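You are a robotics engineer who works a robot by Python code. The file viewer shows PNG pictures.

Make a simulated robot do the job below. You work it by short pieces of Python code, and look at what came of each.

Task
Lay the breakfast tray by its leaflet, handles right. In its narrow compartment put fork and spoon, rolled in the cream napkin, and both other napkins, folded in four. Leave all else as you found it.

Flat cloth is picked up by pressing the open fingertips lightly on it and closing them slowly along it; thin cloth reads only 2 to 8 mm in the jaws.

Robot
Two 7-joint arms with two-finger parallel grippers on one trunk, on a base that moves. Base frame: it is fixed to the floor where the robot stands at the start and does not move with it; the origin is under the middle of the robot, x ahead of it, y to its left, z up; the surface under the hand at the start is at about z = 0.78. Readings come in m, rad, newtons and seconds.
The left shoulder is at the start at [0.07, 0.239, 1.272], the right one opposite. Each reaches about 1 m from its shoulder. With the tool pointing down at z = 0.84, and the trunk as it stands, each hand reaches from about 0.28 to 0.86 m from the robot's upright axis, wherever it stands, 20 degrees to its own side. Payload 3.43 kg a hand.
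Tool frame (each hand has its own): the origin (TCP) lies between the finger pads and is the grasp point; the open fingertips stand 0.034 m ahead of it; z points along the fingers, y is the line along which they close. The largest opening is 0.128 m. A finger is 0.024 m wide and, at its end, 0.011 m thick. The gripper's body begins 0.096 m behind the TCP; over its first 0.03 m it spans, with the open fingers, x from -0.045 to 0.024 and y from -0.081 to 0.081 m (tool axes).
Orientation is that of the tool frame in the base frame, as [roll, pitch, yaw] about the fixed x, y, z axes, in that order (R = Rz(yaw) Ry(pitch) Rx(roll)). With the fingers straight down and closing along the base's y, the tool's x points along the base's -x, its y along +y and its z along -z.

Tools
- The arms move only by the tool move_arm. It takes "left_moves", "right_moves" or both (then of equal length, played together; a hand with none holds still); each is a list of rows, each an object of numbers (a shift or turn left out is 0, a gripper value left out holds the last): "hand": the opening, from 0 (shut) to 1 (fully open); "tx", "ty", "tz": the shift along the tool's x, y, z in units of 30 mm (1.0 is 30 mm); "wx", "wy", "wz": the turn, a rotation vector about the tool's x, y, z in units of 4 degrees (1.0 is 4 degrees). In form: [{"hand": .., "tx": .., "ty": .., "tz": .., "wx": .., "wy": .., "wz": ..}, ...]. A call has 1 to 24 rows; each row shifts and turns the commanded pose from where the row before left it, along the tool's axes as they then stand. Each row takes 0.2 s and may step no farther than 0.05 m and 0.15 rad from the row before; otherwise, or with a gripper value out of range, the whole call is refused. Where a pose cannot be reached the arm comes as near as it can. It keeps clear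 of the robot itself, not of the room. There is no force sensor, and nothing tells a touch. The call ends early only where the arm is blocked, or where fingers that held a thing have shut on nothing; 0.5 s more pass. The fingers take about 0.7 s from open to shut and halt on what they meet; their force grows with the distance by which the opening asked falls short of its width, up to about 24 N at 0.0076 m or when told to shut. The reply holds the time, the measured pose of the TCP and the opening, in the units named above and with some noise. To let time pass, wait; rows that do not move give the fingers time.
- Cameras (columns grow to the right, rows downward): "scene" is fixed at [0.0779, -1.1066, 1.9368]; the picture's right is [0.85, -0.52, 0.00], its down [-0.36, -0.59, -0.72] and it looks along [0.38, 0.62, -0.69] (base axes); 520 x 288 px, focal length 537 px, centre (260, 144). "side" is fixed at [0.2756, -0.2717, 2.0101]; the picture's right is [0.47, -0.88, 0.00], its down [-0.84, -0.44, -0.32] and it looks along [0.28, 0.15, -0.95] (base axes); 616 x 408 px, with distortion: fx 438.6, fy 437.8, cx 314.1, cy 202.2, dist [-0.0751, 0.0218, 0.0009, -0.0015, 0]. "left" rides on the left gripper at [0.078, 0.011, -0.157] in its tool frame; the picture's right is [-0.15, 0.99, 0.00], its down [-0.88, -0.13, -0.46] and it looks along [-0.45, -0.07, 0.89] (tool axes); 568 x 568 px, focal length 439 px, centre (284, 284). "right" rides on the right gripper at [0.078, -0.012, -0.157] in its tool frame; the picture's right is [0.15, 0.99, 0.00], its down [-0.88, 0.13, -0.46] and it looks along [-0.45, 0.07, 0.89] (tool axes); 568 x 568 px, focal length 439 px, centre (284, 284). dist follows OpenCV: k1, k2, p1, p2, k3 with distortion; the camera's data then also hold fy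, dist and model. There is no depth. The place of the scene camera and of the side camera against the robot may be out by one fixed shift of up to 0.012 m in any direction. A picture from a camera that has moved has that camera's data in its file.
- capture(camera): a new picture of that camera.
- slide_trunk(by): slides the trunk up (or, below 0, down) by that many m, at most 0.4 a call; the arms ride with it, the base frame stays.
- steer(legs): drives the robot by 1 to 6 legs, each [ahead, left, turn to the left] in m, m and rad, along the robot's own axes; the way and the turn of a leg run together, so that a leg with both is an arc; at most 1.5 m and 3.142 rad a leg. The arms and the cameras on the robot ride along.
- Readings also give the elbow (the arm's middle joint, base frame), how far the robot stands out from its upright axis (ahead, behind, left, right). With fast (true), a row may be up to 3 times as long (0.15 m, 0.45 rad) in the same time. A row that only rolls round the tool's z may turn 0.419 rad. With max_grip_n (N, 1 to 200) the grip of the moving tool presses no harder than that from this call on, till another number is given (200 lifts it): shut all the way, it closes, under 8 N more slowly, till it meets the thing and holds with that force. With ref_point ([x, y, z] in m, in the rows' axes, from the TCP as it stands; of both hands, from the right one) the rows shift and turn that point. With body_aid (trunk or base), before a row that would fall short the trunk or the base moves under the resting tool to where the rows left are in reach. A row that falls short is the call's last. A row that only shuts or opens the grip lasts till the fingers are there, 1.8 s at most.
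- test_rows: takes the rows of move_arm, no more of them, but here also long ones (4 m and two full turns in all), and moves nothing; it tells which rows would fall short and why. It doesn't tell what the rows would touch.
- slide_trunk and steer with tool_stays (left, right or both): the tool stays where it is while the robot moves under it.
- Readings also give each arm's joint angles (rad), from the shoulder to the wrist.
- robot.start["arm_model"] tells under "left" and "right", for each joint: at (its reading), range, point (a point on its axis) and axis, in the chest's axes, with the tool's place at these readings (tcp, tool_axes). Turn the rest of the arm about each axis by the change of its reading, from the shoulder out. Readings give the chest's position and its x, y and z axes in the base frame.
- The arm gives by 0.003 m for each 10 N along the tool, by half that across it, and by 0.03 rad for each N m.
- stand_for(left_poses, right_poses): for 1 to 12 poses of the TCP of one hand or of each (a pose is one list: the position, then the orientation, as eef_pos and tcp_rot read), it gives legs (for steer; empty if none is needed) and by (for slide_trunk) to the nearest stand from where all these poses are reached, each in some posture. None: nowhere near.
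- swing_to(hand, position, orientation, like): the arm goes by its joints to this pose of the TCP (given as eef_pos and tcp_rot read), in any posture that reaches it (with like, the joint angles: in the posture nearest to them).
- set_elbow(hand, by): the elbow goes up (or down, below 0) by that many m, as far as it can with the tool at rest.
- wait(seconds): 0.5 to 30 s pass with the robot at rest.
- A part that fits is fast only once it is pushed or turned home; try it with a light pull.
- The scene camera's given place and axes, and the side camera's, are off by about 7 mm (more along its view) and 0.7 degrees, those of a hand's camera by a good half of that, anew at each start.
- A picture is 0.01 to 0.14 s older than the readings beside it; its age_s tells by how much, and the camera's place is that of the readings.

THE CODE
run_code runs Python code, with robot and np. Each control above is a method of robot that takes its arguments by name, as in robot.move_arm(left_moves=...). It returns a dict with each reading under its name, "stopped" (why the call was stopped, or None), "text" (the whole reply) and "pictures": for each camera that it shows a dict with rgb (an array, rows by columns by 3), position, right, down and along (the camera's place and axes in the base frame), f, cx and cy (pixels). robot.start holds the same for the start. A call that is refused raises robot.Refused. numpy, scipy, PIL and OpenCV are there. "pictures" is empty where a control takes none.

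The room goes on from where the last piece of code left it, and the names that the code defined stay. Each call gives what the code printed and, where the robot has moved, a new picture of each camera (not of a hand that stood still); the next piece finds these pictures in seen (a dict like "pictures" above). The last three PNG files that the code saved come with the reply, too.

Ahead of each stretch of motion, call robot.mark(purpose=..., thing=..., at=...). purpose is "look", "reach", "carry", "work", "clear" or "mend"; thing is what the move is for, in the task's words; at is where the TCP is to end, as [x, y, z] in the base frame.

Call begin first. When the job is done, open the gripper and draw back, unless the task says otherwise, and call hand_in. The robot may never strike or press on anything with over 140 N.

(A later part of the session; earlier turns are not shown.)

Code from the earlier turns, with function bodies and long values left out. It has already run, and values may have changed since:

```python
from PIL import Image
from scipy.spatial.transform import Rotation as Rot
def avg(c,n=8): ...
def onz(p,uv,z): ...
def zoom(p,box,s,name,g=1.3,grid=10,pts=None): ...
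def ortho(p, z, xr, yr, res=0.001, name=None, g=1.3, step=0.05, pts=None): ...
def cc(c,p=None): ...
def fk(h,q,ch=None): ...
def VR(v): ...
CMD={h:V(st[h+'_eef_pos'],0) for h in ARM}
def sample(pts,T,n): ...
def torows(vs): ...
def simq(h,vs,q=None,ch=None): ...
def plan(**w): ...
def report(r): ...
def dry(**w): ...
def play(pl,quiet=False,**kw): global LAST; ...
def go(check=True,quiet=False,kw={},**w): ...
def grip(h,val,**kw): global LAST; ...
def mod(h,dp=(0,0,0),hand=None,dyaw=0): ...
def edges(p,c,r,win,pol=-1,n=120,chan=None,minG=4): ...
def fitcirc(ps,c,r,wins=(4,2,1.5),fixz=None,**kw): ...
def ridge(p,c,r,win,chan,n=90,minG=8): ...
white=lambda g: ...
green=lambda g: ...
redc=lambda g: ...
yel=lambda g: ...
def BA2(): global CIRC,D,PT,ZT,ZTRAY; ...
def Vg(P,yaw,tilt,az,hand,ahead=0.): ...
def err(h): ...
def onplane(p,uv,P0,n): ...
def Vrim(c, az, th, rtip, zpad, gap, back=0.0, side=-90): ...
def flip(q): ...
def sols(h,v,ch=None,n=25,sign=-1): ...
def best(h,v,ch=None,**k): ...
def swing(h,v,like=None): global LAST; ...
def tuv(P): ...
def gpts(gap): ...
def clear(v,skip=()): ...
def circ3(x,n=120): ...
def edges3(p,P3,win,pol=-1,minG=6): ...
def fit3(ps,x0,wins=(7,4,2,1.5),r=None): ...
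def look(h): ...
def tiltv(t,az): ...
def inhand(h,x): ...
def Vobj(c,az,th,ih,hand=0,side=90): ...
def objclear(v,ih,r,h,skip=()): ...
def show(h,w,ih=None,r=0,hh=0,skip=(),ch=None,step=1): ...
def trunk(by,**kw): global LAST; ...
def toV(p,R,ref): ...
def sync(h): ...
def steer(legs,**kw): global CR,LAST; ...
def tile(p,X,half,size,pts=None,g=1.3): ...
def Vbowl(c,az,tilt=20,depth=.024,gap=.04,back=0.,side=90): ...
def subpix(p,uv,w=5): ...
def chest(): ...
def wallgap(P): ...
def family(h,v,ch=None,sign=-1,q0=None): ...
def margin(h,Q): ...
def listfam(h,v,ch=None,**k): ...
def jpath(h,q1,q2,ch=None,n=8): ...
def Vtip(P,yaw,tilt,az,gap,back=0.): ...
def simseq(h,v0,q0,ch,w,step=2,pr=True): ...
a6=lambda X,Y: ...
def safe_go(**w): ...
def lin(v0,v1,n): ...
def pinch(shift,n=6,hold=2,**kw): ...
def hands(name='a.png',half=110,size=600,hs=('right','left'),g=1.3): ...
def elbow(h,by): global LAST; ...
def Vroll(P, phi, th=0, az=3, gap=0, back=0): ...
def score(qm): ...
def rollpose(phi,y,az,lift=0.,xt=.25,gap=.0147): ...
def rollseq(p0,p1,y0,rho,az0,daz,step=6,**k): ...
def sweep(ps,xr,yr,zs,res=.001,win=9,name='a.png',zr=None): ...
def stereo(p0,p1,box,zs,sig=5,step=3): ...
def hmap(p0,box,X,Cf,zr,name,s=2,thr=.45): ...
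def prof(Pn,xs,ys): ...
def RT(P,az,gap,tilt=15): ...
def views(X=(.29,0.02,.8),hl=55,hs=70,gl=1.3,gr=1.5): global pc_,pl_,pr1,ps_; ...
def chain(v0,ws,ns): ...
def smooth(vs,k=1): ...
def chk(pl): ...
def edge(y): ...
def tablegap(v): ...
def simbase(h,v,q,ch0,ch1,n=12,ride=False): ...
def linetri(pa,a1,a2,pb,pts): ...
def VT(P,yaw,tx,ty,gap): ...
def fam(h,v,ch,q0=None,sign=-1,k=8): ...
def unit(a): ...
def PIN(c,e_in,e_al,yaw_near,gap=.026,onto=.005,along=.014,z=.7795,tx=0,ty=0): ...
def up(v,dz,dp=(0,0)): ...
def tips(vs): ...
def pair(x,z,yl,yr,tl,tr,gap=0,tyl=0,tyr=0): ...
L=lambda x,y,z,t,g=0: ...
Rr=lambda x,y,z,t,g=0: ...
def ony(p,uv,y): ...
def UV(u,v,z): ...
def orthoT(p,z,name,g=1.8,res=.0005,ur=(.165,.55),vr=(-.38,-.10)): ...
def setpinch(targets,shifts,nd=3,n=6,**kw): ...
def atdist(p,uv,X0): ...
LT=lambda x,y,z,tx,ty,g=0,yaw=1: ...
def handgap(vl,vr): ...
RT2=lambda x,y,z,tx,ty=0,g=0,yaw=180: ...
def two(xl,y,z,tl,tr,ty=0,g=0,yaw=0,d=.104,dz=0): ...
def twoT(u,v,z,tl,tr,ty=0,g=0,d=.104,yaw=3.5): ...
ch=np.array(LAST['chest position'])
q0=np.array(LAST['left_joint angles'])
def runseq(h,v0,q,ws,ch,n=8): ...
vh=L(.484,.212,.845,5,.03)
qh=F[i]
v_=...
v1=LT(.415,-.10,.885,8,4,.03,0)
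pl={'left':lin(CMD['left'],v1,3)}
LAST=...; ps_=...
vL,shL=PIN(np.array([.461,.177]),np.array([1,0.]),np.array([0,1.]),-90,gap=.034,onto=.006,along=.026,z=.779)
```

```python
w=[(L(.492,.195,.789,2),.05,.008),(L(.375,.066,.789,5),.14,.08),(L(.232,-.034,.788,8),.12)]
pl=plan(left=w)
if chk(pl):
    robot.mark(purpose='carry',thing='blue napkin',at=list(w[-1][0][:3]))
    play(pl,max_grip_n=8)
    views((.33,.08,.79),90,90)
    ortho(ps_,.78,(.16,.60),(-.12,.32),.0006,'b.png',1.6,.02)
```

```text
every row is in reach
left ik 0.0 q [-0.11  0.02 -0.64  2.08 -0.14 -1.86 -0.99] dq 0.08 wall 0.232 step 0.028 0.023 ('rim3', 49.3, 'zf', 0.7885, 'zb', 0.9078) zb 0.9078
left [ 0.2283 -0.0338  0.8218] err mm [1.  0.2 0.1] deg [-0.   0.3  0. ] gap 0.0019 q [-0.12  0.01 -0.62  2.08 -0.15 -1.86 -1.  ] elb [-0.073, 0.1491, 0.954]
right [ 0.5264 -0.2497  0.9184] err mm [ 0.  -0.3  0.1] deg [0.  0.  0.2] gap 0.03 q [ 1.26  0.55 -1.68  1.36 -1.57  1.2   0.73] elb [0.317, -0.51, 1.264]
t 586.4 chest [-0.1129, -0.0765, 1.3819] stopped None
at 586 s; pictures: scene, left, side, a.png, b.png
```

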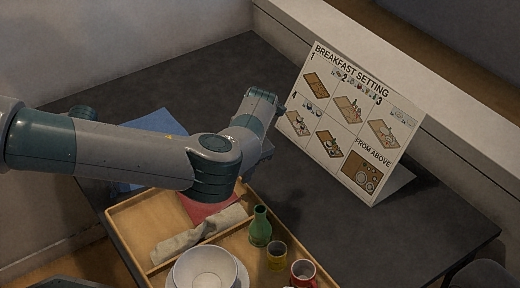

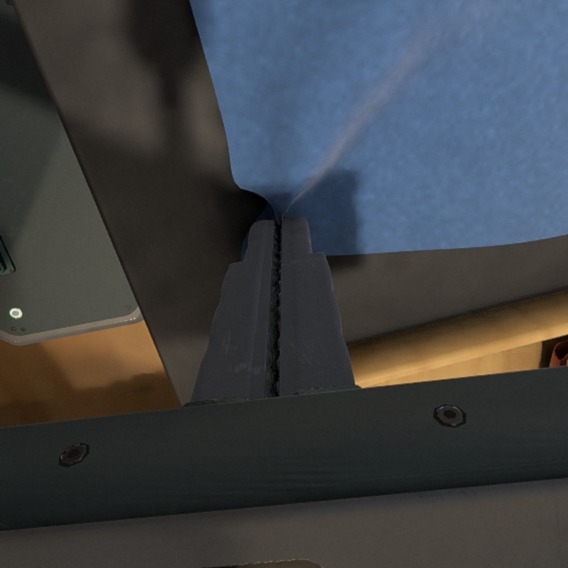

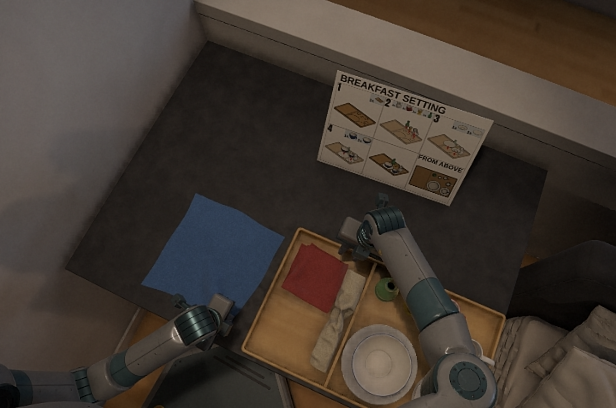

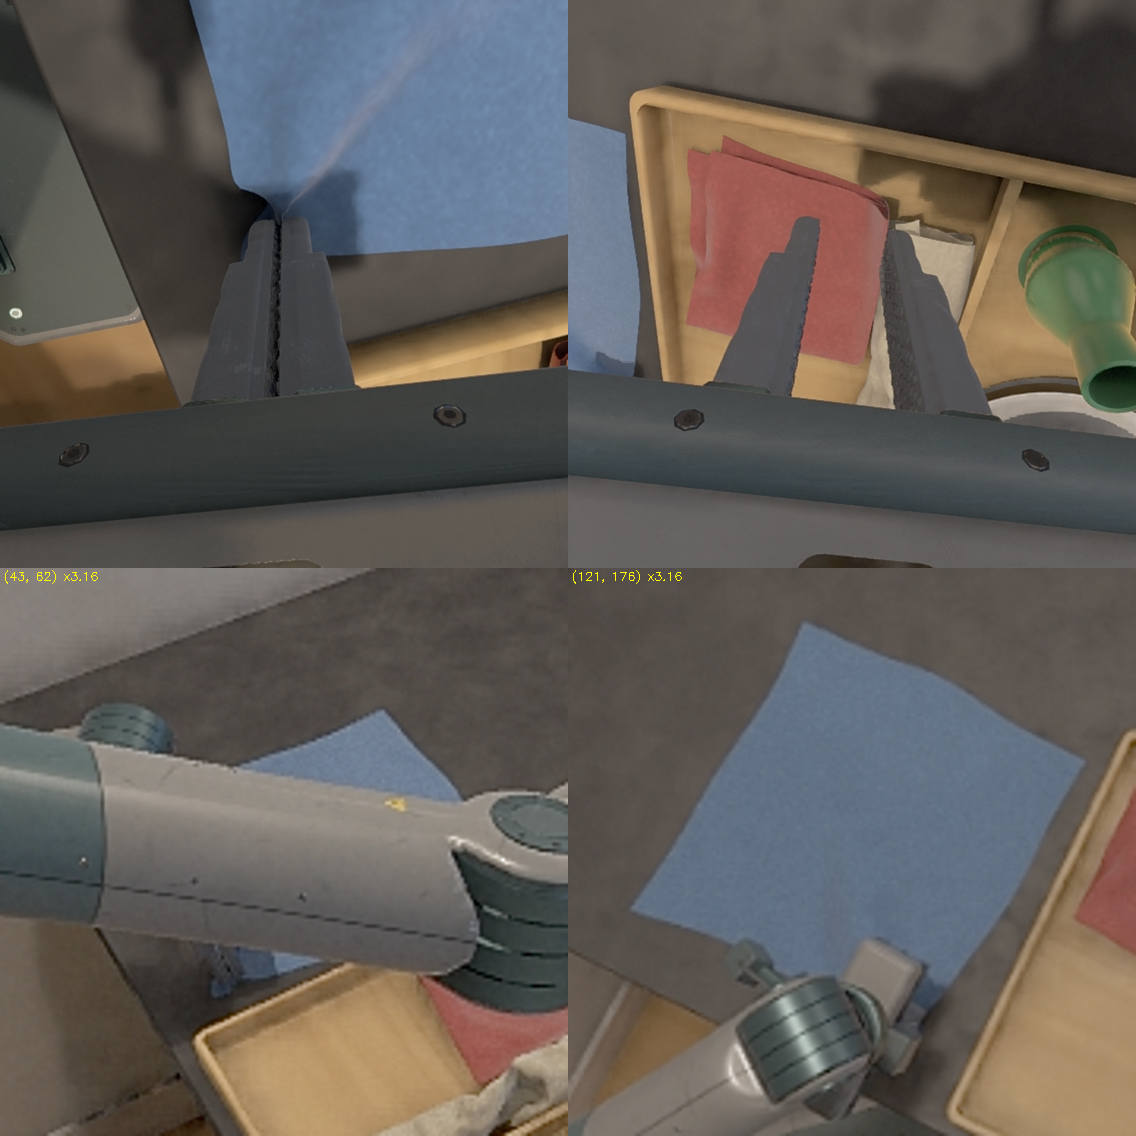

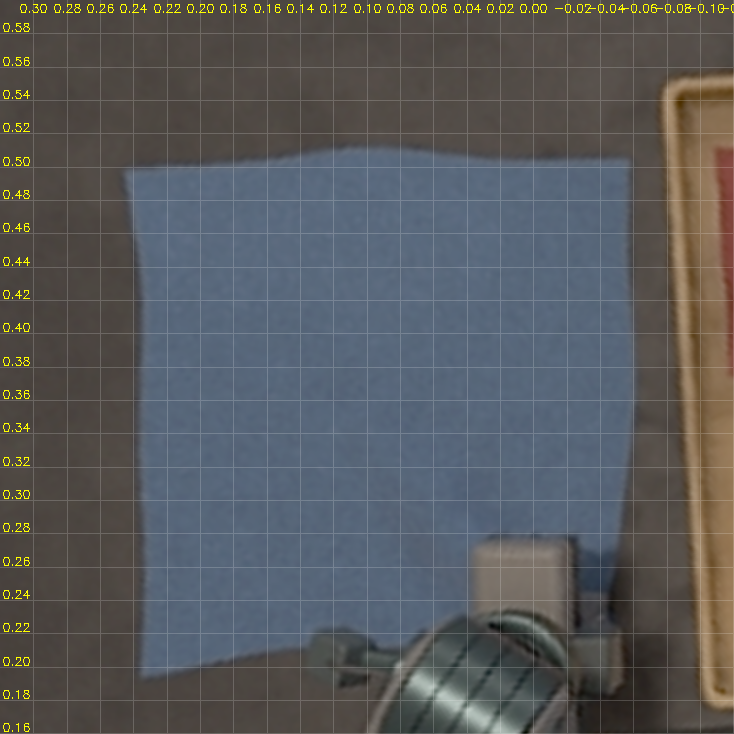

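```python
wl=[(L(.217,-.036,.7875,7,.03),.05,.0),(L(.197,-.042,.7875,7,.03),.06,.006),(L(.196,-.035,.812,12,.032),.10,.02),(L(.217,.215,.812,10,.036),.2)]
wr=[(VT((.36,-.24,.895),235,3,4,.036),.2,.08),(Rr(.225,-.05,.84,4,.036),.16,.02),(Rr(.225,-.04,.82,3,.036),.08)]
A=plan(left=wl)['left']; B=plan(right=wr)['right']; print(len(A),len(B))
n=max(len(A),len(B))+2
A=np.vstack([A,np.repeat(A[-1:],n-len(A),0)]); B=np.vstack([np.repeat(B[:1],n-len(B),0),B])
pl={'left':A,'right':B}
print([round(handgap(a,b),3) for a,b in zip(A,B)]); ok=chk(pl); print(ok)
Q,E,EL=simq('right',B); print(Q[::4].round(2),EL[::4].round(2))
Q,E,EL=simq('left',A); print(Q[::3].round(2),EL[::3].round(2))
```

```text
13 16
[np.float64(0.259), np.float64(0.262), np.float64(0.265), np.float64(0.241), np.float64(0.223), np.float64(0.209), np.float64(0.208), np.float64(0.215), np.float64(0.217), np.float64(0.225), np.float64(0.215), np.float64(0.214), np.float64(0.218), np.float64(0.185), np.float64(0.155), np.float64(0.127), np.float64(0.108), np.float64(0.1)]
every row is in reach
left ik 0.0002 q [-0.3   0.45 -0.18  2.31  0.31 -1.73 -1.14] dq 0.09 wall 0.12 step 0.039 0.054 ('rim3', 44.5, 'zf', 0.7864, 'zb', 0.9087) zb 0.9078
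right ik 0.0 q [ 1.14  0.12 -2.03  1.99 -2.24  1.35  0.5 ] dq 0.14 wall 0.834 step 0.033 0.142 ('rim3', 41.4, 'zf', 0.8445, 'zb', 0.9695) zb 0.9465
True
[[ 1.26  0.55 -1.68  1.35 -1.57  1.19  0.72]
 [ 1.27  0.63 -1.73  1.61 -1.71  1.15  0.66]
 [ 1.29  0.67 -1.86  2.01 -2.01  1.17  0.56]
 [ 1.23  0.43 -1.96  2.13 -2.2   1.3   0.57]
 [ 1.16  0.14 -2.03  2.04 -2.24  1.37  0.52]] [[ 0.32 -0.51  1.26]
 [ 0.3  -0.54  1.27]
 [ 0.29 -0.56  1.28]
 [ 0.33 -0.46  1.24]
 [ 0.34 -0.34  1.2 ]]
[[-0.12  0.01 -0.63  2.07 -0.15 -1.86 -1.  ]
 [-0.14  0.01 -0.64  2.09 -0.16 -1.87 -1.  ]
 [-0.21  0.06 -0.68  2.23 -0.22 -1.86 -0.98]
 [-0.24  0.26 -0.44  2.33  0.03 -1.83 -1.06]
 [-0.3   0.45 -0.18  2.31  0.31 -1.73 -1.14]
 [-0.3   0.45 -0.18  2.31  0.31 -1.73 -1.14]] [[-0.07  0.15  0.95]
 [-0.08  0.15  0.95]
 [-0.11  0.17  0.96]
 [-0.12  0.26  0.97]
 [-0.13  0.35  1.  ]
 [-0.13  0.35  1.  ]]
at 586 s; pictures: scene, side
```

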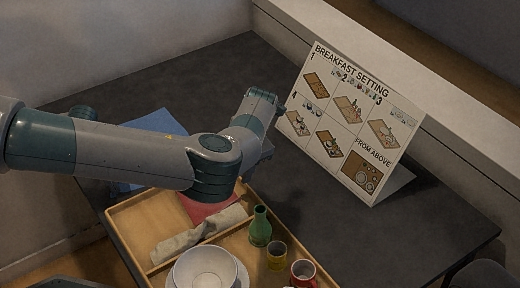

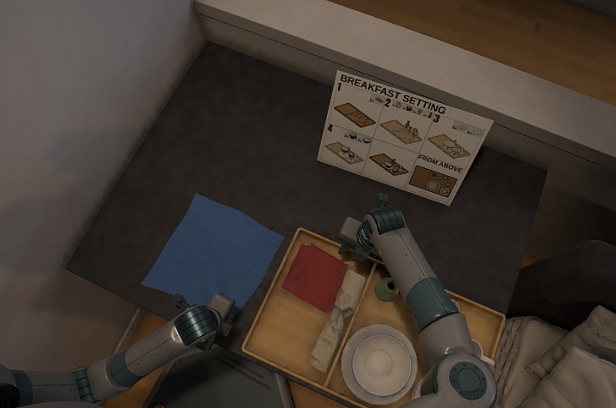

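```python
a0=chain(CMD['left'],[L(.228,-.034,.7875,8,.014),L(.217,-.036,.7875,7,.03)],[2,2])
sv=CMD['left'].copy(); CMD['left']=a0[-1].copy(); A=np.vstack([a0,plan(left=wl[1:])['left'][1:]]); CMD['left']=sv
B=plan(right=wr)['right']; n=max(len(A),len(B))+3
A=np.vstack([A,np.repeat(A[-1:],n-len(A),0)]); B=np.vstack([np.repeat(B[:1],n-len(B),0),B])
pl={'left':A,'right':B}
print(min(handgap(a,b) for a,b in zip(A,B)))
if chk(pl):
    robot.mark(purpose='reach',thing='blue napkin',at=list(A[-1][:3]))
    play(pl,max_grip_n=8)
    pl_=cc('left',avg('left',2)); pr1=cc('right',avg('right',2))
    ortho(pl_,.7805,(.16,.30),(.15,.29),.00025,'x.png',1.4,.01); a=np.array(Image.open('x.png'))
    ortho(pr1,.7805,(.16,.30),(-.09,.05),.00025,'x.png',1.5,.01); b=np.array(Image.open('x.png'))
    Image.fromarray(np.hstack([a[:560,:560],b[:560,:560]])).save('a.png')
```

```text
0.10018443633517882
every row is in reach
left ik 0.0002 q [-0.3   0.45 -0.18  2.31  0.31 -1.73 -1.14] dq 0.1 wall 0.12 step 0.04 0.055 ('rim3', 44.6, 'zf', 0.7864, 'zb', 0.9087) zb 0.9073
right ik 0.0 q [ 1.14  0.12 -2.03  1.99 -2.24  1.35  0.5 ] dq 0.14 wall 0.834 step 0.033 0.142 ('rim3', 41.4, 'zf', 0.8445, 'zb', 0.9695) zb 0.9465
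left [0.2109 0.2165 0.8455] err mm [-0.2  1.5  0. ] deg [-0.1 -0.  -0.1] gap 0.0357 q [-0.31  0.45 -0.18  2.32  0.31 -1.73 -1.14] elb [-0.135, 0.346, 1.003]
right [ 0.2225 -0.04    0.8547] err mm [-0.7  0.   0.7] deg [-0.1 -0.  -0.2] gap 0.0361 q [ 1.14  0.12 -2.04  2.   -2.24  1.36  0.51] elb [0.337, -0.337, 1.19]
t 591.5 chest [-0.1141, -0.074, 1.3823] stopped None
at 592 s; pictures: scene, right, left, side, x.png, a.png
```

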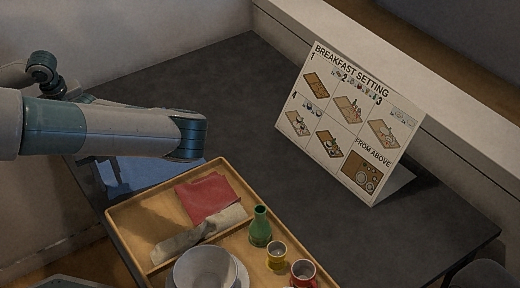

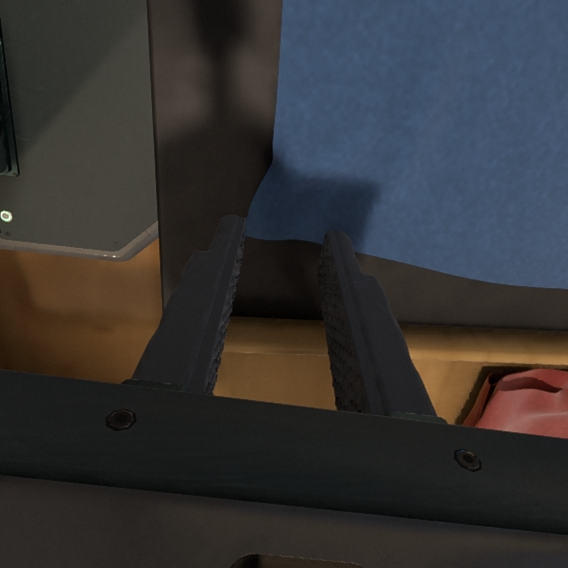

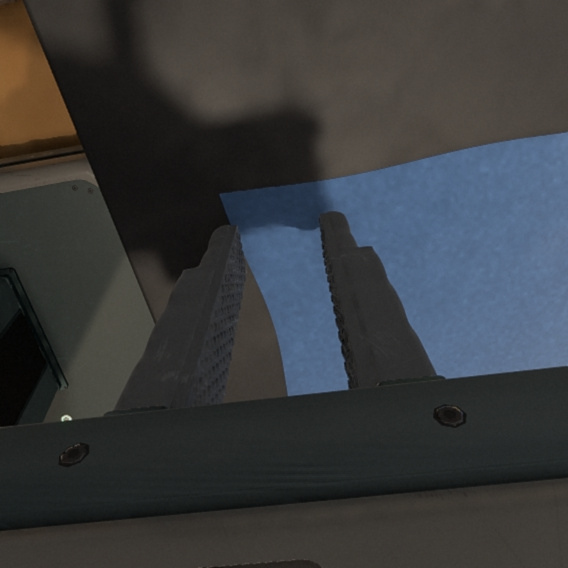

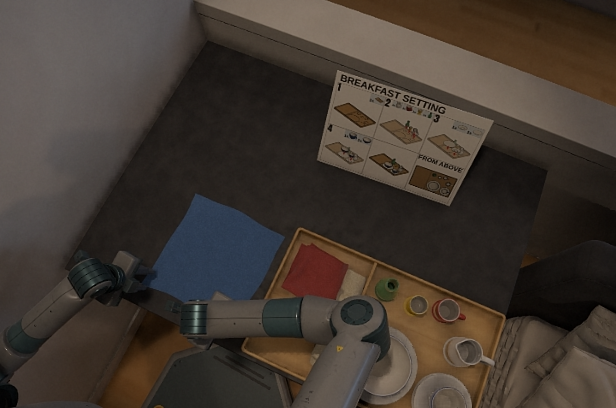

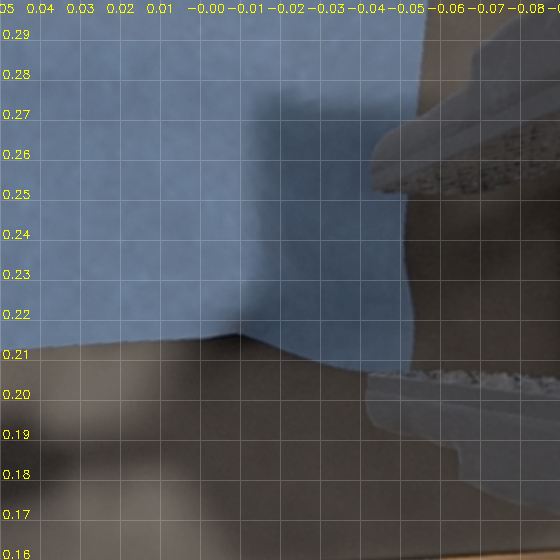

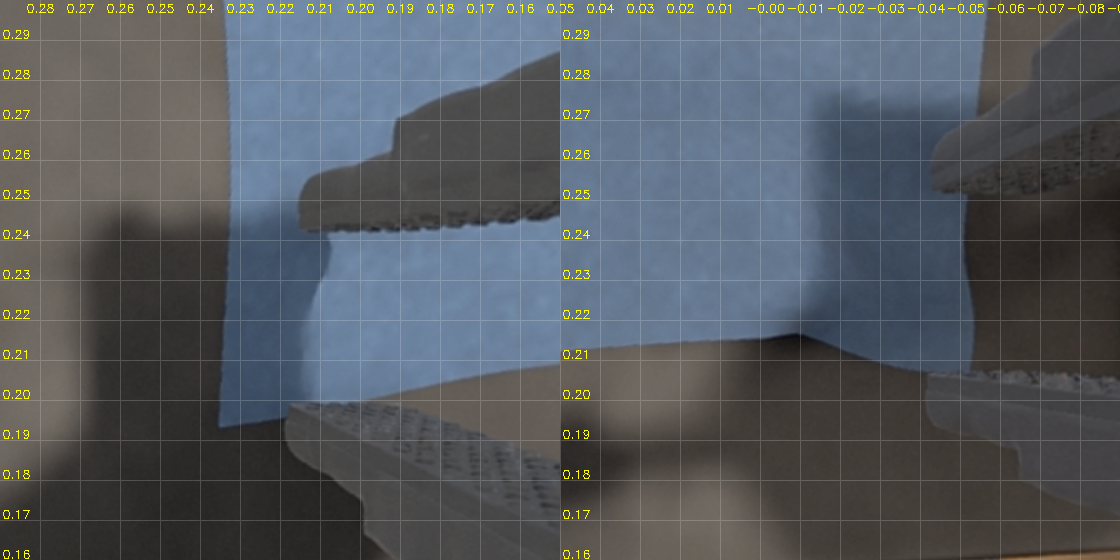

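```python
vL,shL=PIN(np.array([.196,.235]),np.array([1,0.]),np.array([0,-1.]),-90,gap=.034,onto=.006,along=.016,z=.7788)
vR,shR=PIN(np.array([.208,-.052]),np.array([1,0.]),np.array([0,1.]),270,gap=.034,onto=.006,along=.015,z=.7788)
shL=shL*.7; shR=shR*.7
print(vL,vR)
pl={'left':lin(CMD['left'],vL,3),'right':lin(CMD['right'],vR,3)}
if chk(pl):
    robot.mark(purpose='reach',thing='blue napkin',at=list(vL[:3]+shL))
    setpinch({'left':vL,'right':vR},{'left':shL,'right':shR},3,6,max_grip_n=8)
    views((.25,.09,.79),70,80)
```

```text
[  0.219      0.219      0.8128   -90.         0.         0.
   0.265625] [ 2.31000e-01 -3.70000e-02  8.12800e-01  2.70000e+02  0.00000e+00
  0.00000e+00  2.65625e-01]
every row is in reach
left ik 0.0 q [-0.19  0.43 -0.21  2.14  0.38 -1.83 -1.17] dq 0.06 wall 0.12 step 0.011 0.058 ('wall', 189.2, 'zf', 0.7808, 'zb', 0.9088) zb 0.9088
right ik 0.0001 q [ 1.09  0.13 -2.05  1.86 -2.21  1.25  0.39] dq 0.05 wall 0.833 step 0.014 0.017 ('rim3', 43.5, 'zf', 0.8073, 'zb', 0.9339) zb 0.9088
left [0.2305 0.2197 0.8153] err mm [0.8 0.7 2.5] deg [-0.2  0.1 -0.2] gap 0.0061 q [-0.17  0.44 -0.21  2.13  0.4  -1.84 -1.17] elb [-0.081, 0.34, 0.991]
right [ 0.2417 -0.0366  0.8154] err mm [-0.   0.4  2.6] deg [ 0.1  0.3 -0.1] gap 0.0017 q [ 1.11  0.13 -2.05  1.85 -2.19  1.24  0.38] elb [0.331, -0.338, 1.178]
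t 594.5 chest [-0.1146, -0.0745, 1.3818] stopped None
at 595 s; pictures: scene, right, left, side, a.png
```

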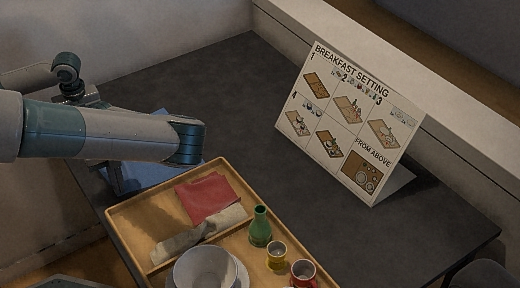

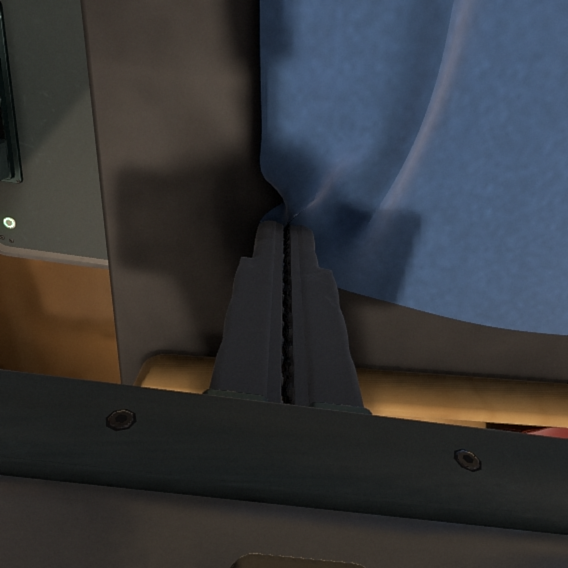

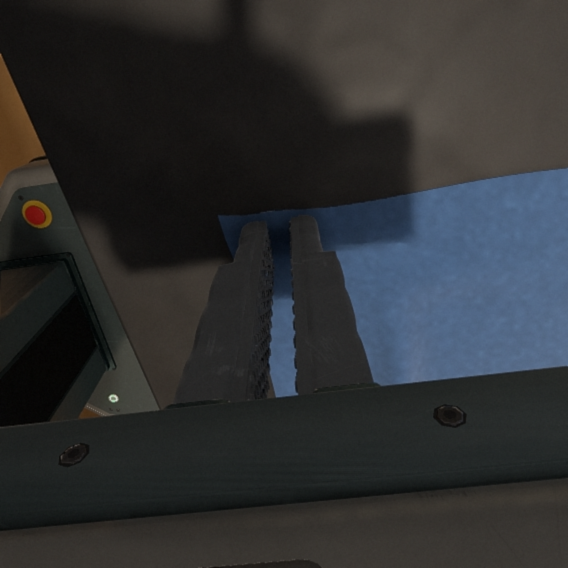

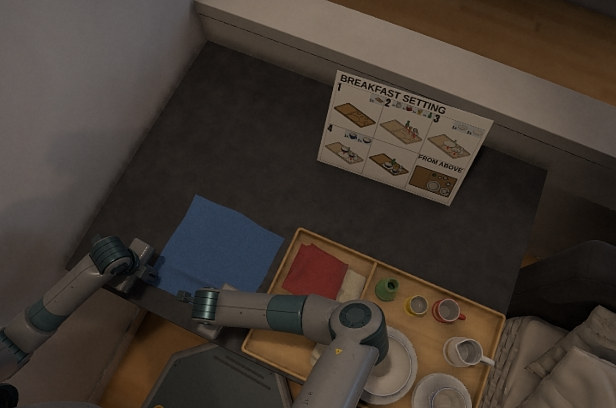

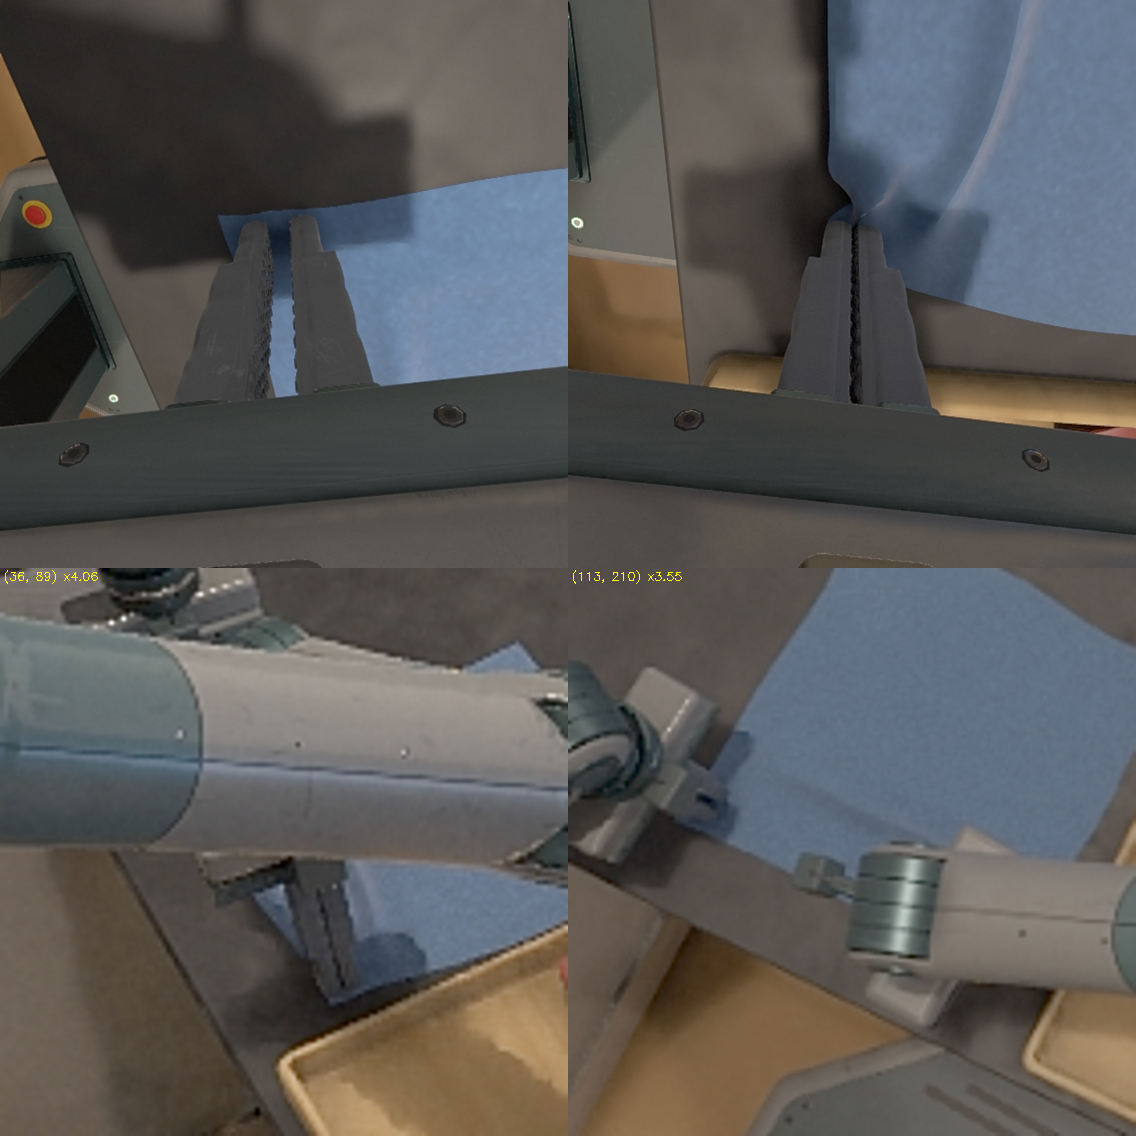

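```python
pl_=cc('left',avg('left',4)); pr1=cc('right',avg('right',4))
zoom(pl_,(200,170,360,330),5,'x.png',2.4); a=np.array(Image.open('x.png'))
zoom(pr1,(210,150,370,310),5,'x.png',2.4); b=np.array(Image.open('x.png'))
Image.fromarray(np.hstack([a,b])).save('a.png')
ortho(pl_,.7805,(.17,.35),(.13,.29),.00025,'b.png',1.8,.01)
r=robot.capture(camera='left'); print(r['text'][:300])
```

```text
taken
at 595 s; pictures: x.png, a.png, b.png
```

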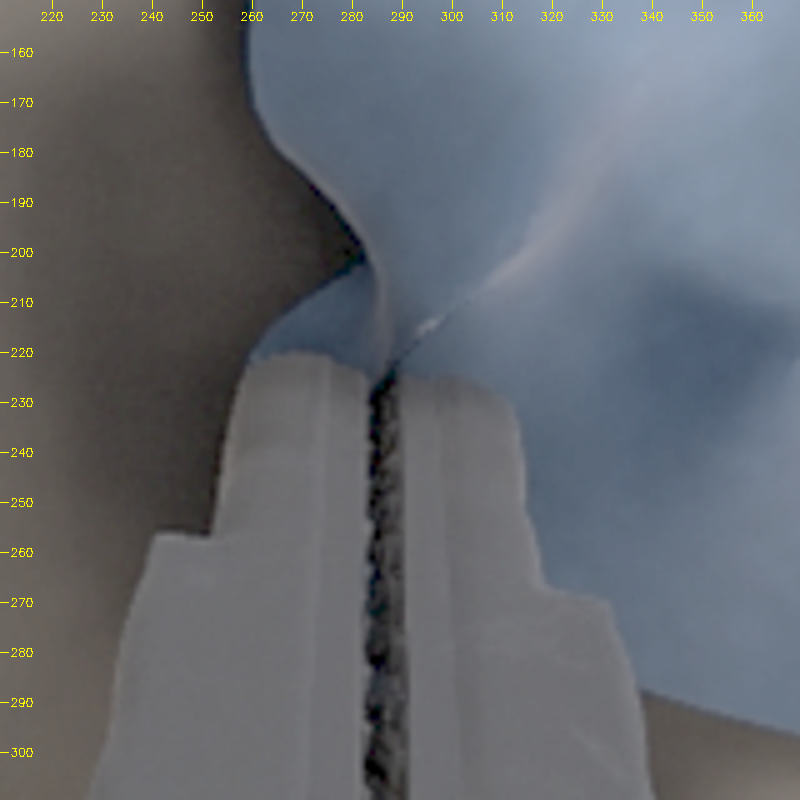

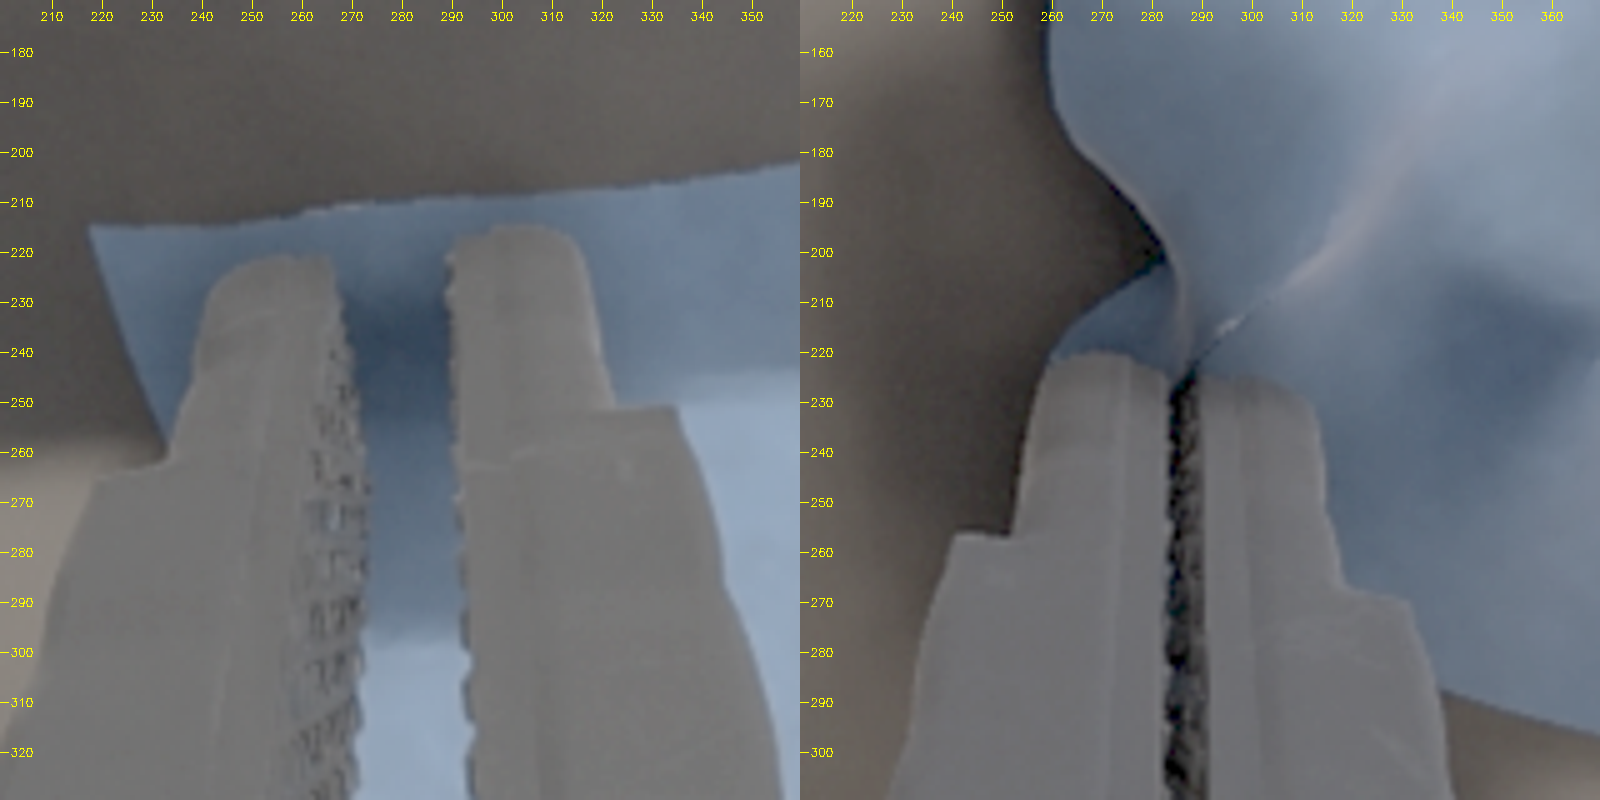

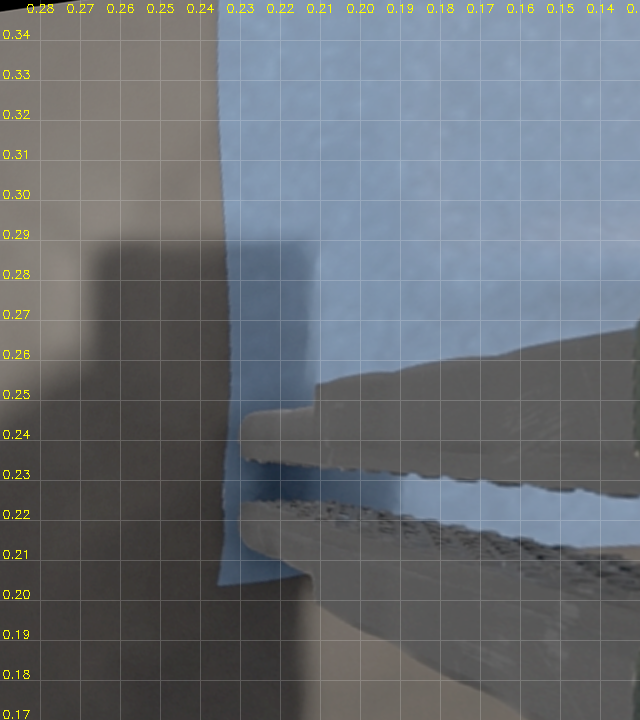

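```python
vL,shL=PIN(np.array([.2065,.235]),np.array([1,0.]),np.array([0,-1.]),-90,gap=.044,onto=.007,along=.019,z=.779)
shL=shL*.45
u1=CMD['left'].copy(); u1[2]+=.009; u1[6]=.012/.128
u2=vL.copy(); u2[2]+=.011
a2=vL.copy(); a2[:3]+=shL; a2[6]=0
A=np.vstack([chain(CMD['left'],[u1,u2,u2,vL,vL],[1,2,1,2,1]),lin(vL,a2,8)[1:],a2,a2])
pl={'left':A}
if chk(pl):
    robot.mark(purpose='mend',thing='blue napkin',at=list(a2[:3]))
    play(pl,max_grip_n=8)
    pl_=cc('left',avg('left',4))
    zoom(pl_,(180,150,400,370),4,'a.png',2.4)
```

```text
every row is in reach
left ik 0.0001 q [-0.12  0.42 -0.23  2.09  0.39 -1.85 -1.17] dq 0.03 wall 0.129 step 0.009 0.0 ('wall', 189.9, 'zf', 0.7808, 'zb', 0.9088) zb 0.9088
left [0.2447 0.2168 0.8153] err mm [0.3 0.8 2.3] deg [ 0.   0.1 -0.1] gap 0.0025 q [-0.13  0.43 -0.22  2.11  0.4  -1.85 -1.17] elb [-0.067, 0.334, 0.988]
right [ 0.2414 -0.0366  0.8153] err mm [-0.3  0.4  2.5] deg [-0.  -0.1 -0.1] gap 0.0019 q [ 1.11  0.12 -2.05  1.85 -2.2   1.25  0.38] elb [0.331, -0.338, 1.178]
t 598.6 chest [-0.1144, -0.0744, 1.3814] stopped None
at 599 s; pictures: scene, left, side, a.png
```

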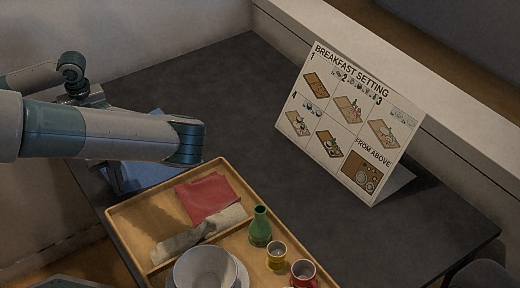

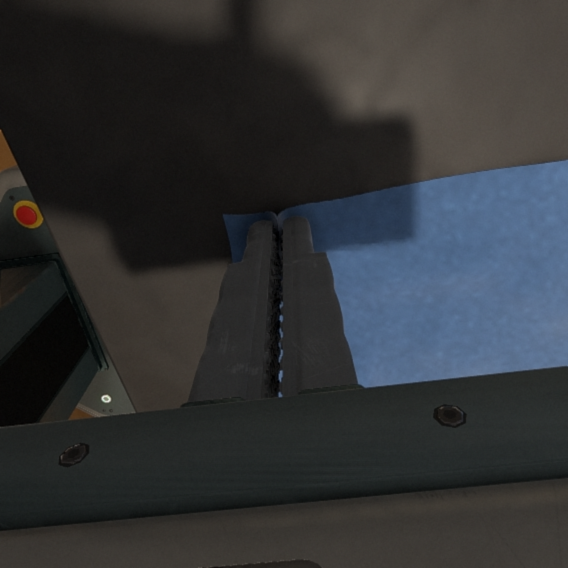

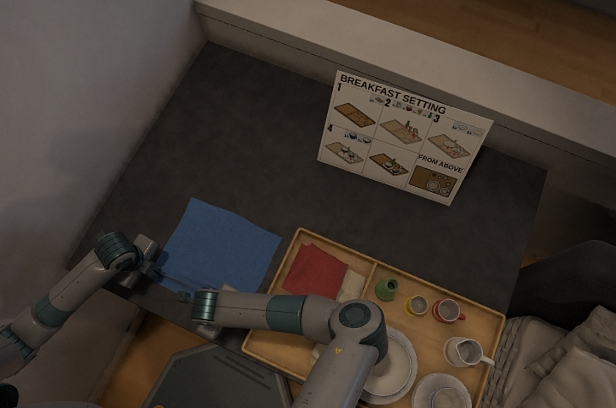

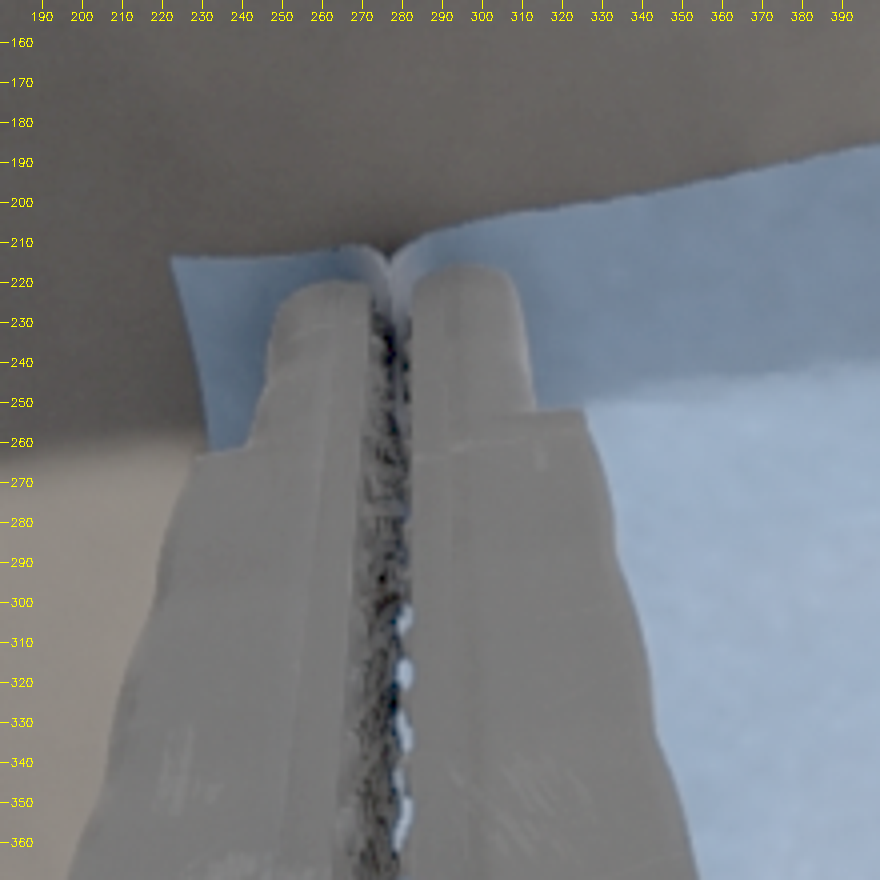

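```python
ps_=cc('side',avg('side',4)); pc_=cc('scene',avg('scene',4)); pr1=cc('right',avg('right',2))
ortho(ps_,.78,(.16,.56),(-.12,.30),.0005,'a.png',1.6,.02)
ortho(pr1,.781,(.19,.39),(-.10,.10),.00025,'b.png',1.8,.01)
print(tuv(onz(pl_,(222,213),.7805)[None]), onz(pl_,(222,213),.7805))
```

```text
[[0.23395655 0.21936247]] [0.22012841 0.23323602 0.7805    ]
at 599 s; pictures: a.png, b.png
```

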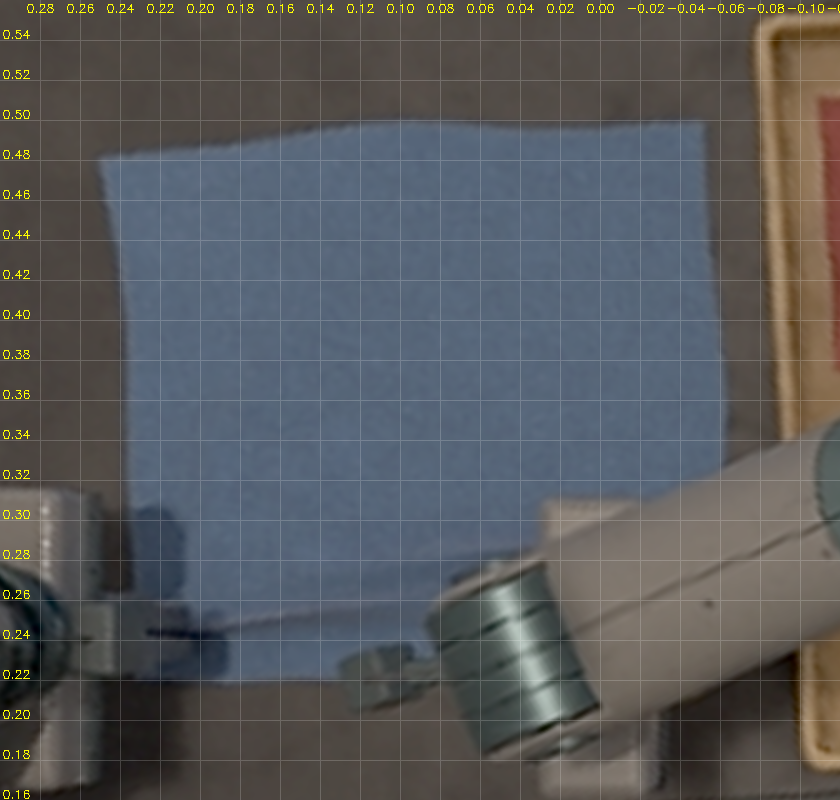

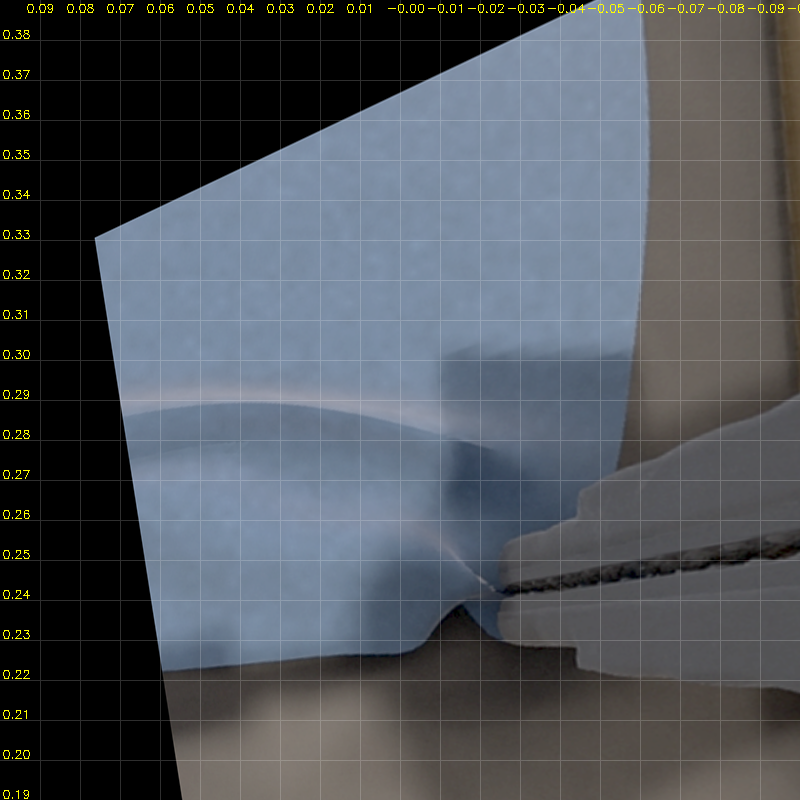

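```python
WL=[L(.248,.2175,.797,4),L(.268,.220,.830,11),L(.335,.223,.862,14),L(.398,.226,.828,7),L(.417,.227,.794,0)]
WR=[Rr(.246,-.037,.798,1),Rr(.272,-.037,.840,3),Rr(.350,-.036,.876,4),Rr(.428,-.034,.836,2),Rr(.452,-.033,.794,0)]
ns=[2,3,4,4,4]
pl={'left':smooth(chain(CMD['left'],WL,ns),1),'right':smooth(chain(CMD['right'],WR,ns),1)}
print(min(handgap(a,b) for a,b in zip(pl['left'],pl['right'])), simq('left',pl['left'])[0][:,5].min())
if chk(pl):
    robot.mark(purpose='work',thing='blue napkin',at=list(WL[-1][:3]))
    play(pl,max_grip_n=8)
    views((.42,.09,.79),70,80)
    ortho(ps_,.783,(.26,.56),(-.12,.30),.0005,'b.png',1.6,.02)
```

```text
0.09817499681690853 -1.8477899780766731
every row is in reach
left ik 0.0002 q [ 0.29  0.36 -0.27  1.67  0.43 -1.84 -1.28] dq 0.08 wall 0.125 step 0.019 0.041 ('wall', 188.7, 'zf', 0.8378, 'zb', 0.9522) zb 0.909
right ik 0.0001 q [ 1.21  0.08 -1.92  1.28 -1.84  1.12 -0.24] dq 0.08 wall 0.814 step 0.022 0.012 ('rim3', 36.8, 'zf', 0.796, 'zb', 0.924) zb 0.9088
left [0.4171 0.2282 0.8286] err mm [0.1 1.2 0.6] deg [-0.2 -0.  -0.2] gap 0.0023 q [ 0.28  0.38 -0.27  1.69  0.44 -1.84 -1.27] elb [0.092, 0.314, 1.004]
right [ 0.4517 -0.0332  0.8287] err mm [-0.3 -0.2  0.7] deg [-0.1  0.   0.1] gap 0.0019 q [ 1.21  0.09 -1.92  1.31 -1.86  1.13 -0.22] elb [0.351, -0.321, 1.219]
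t 602.6 chest [-0.1117, -0.074, 1.3813] stopped None
at 603 s; pictures: scene, right, left, side, a.png, b.png
```

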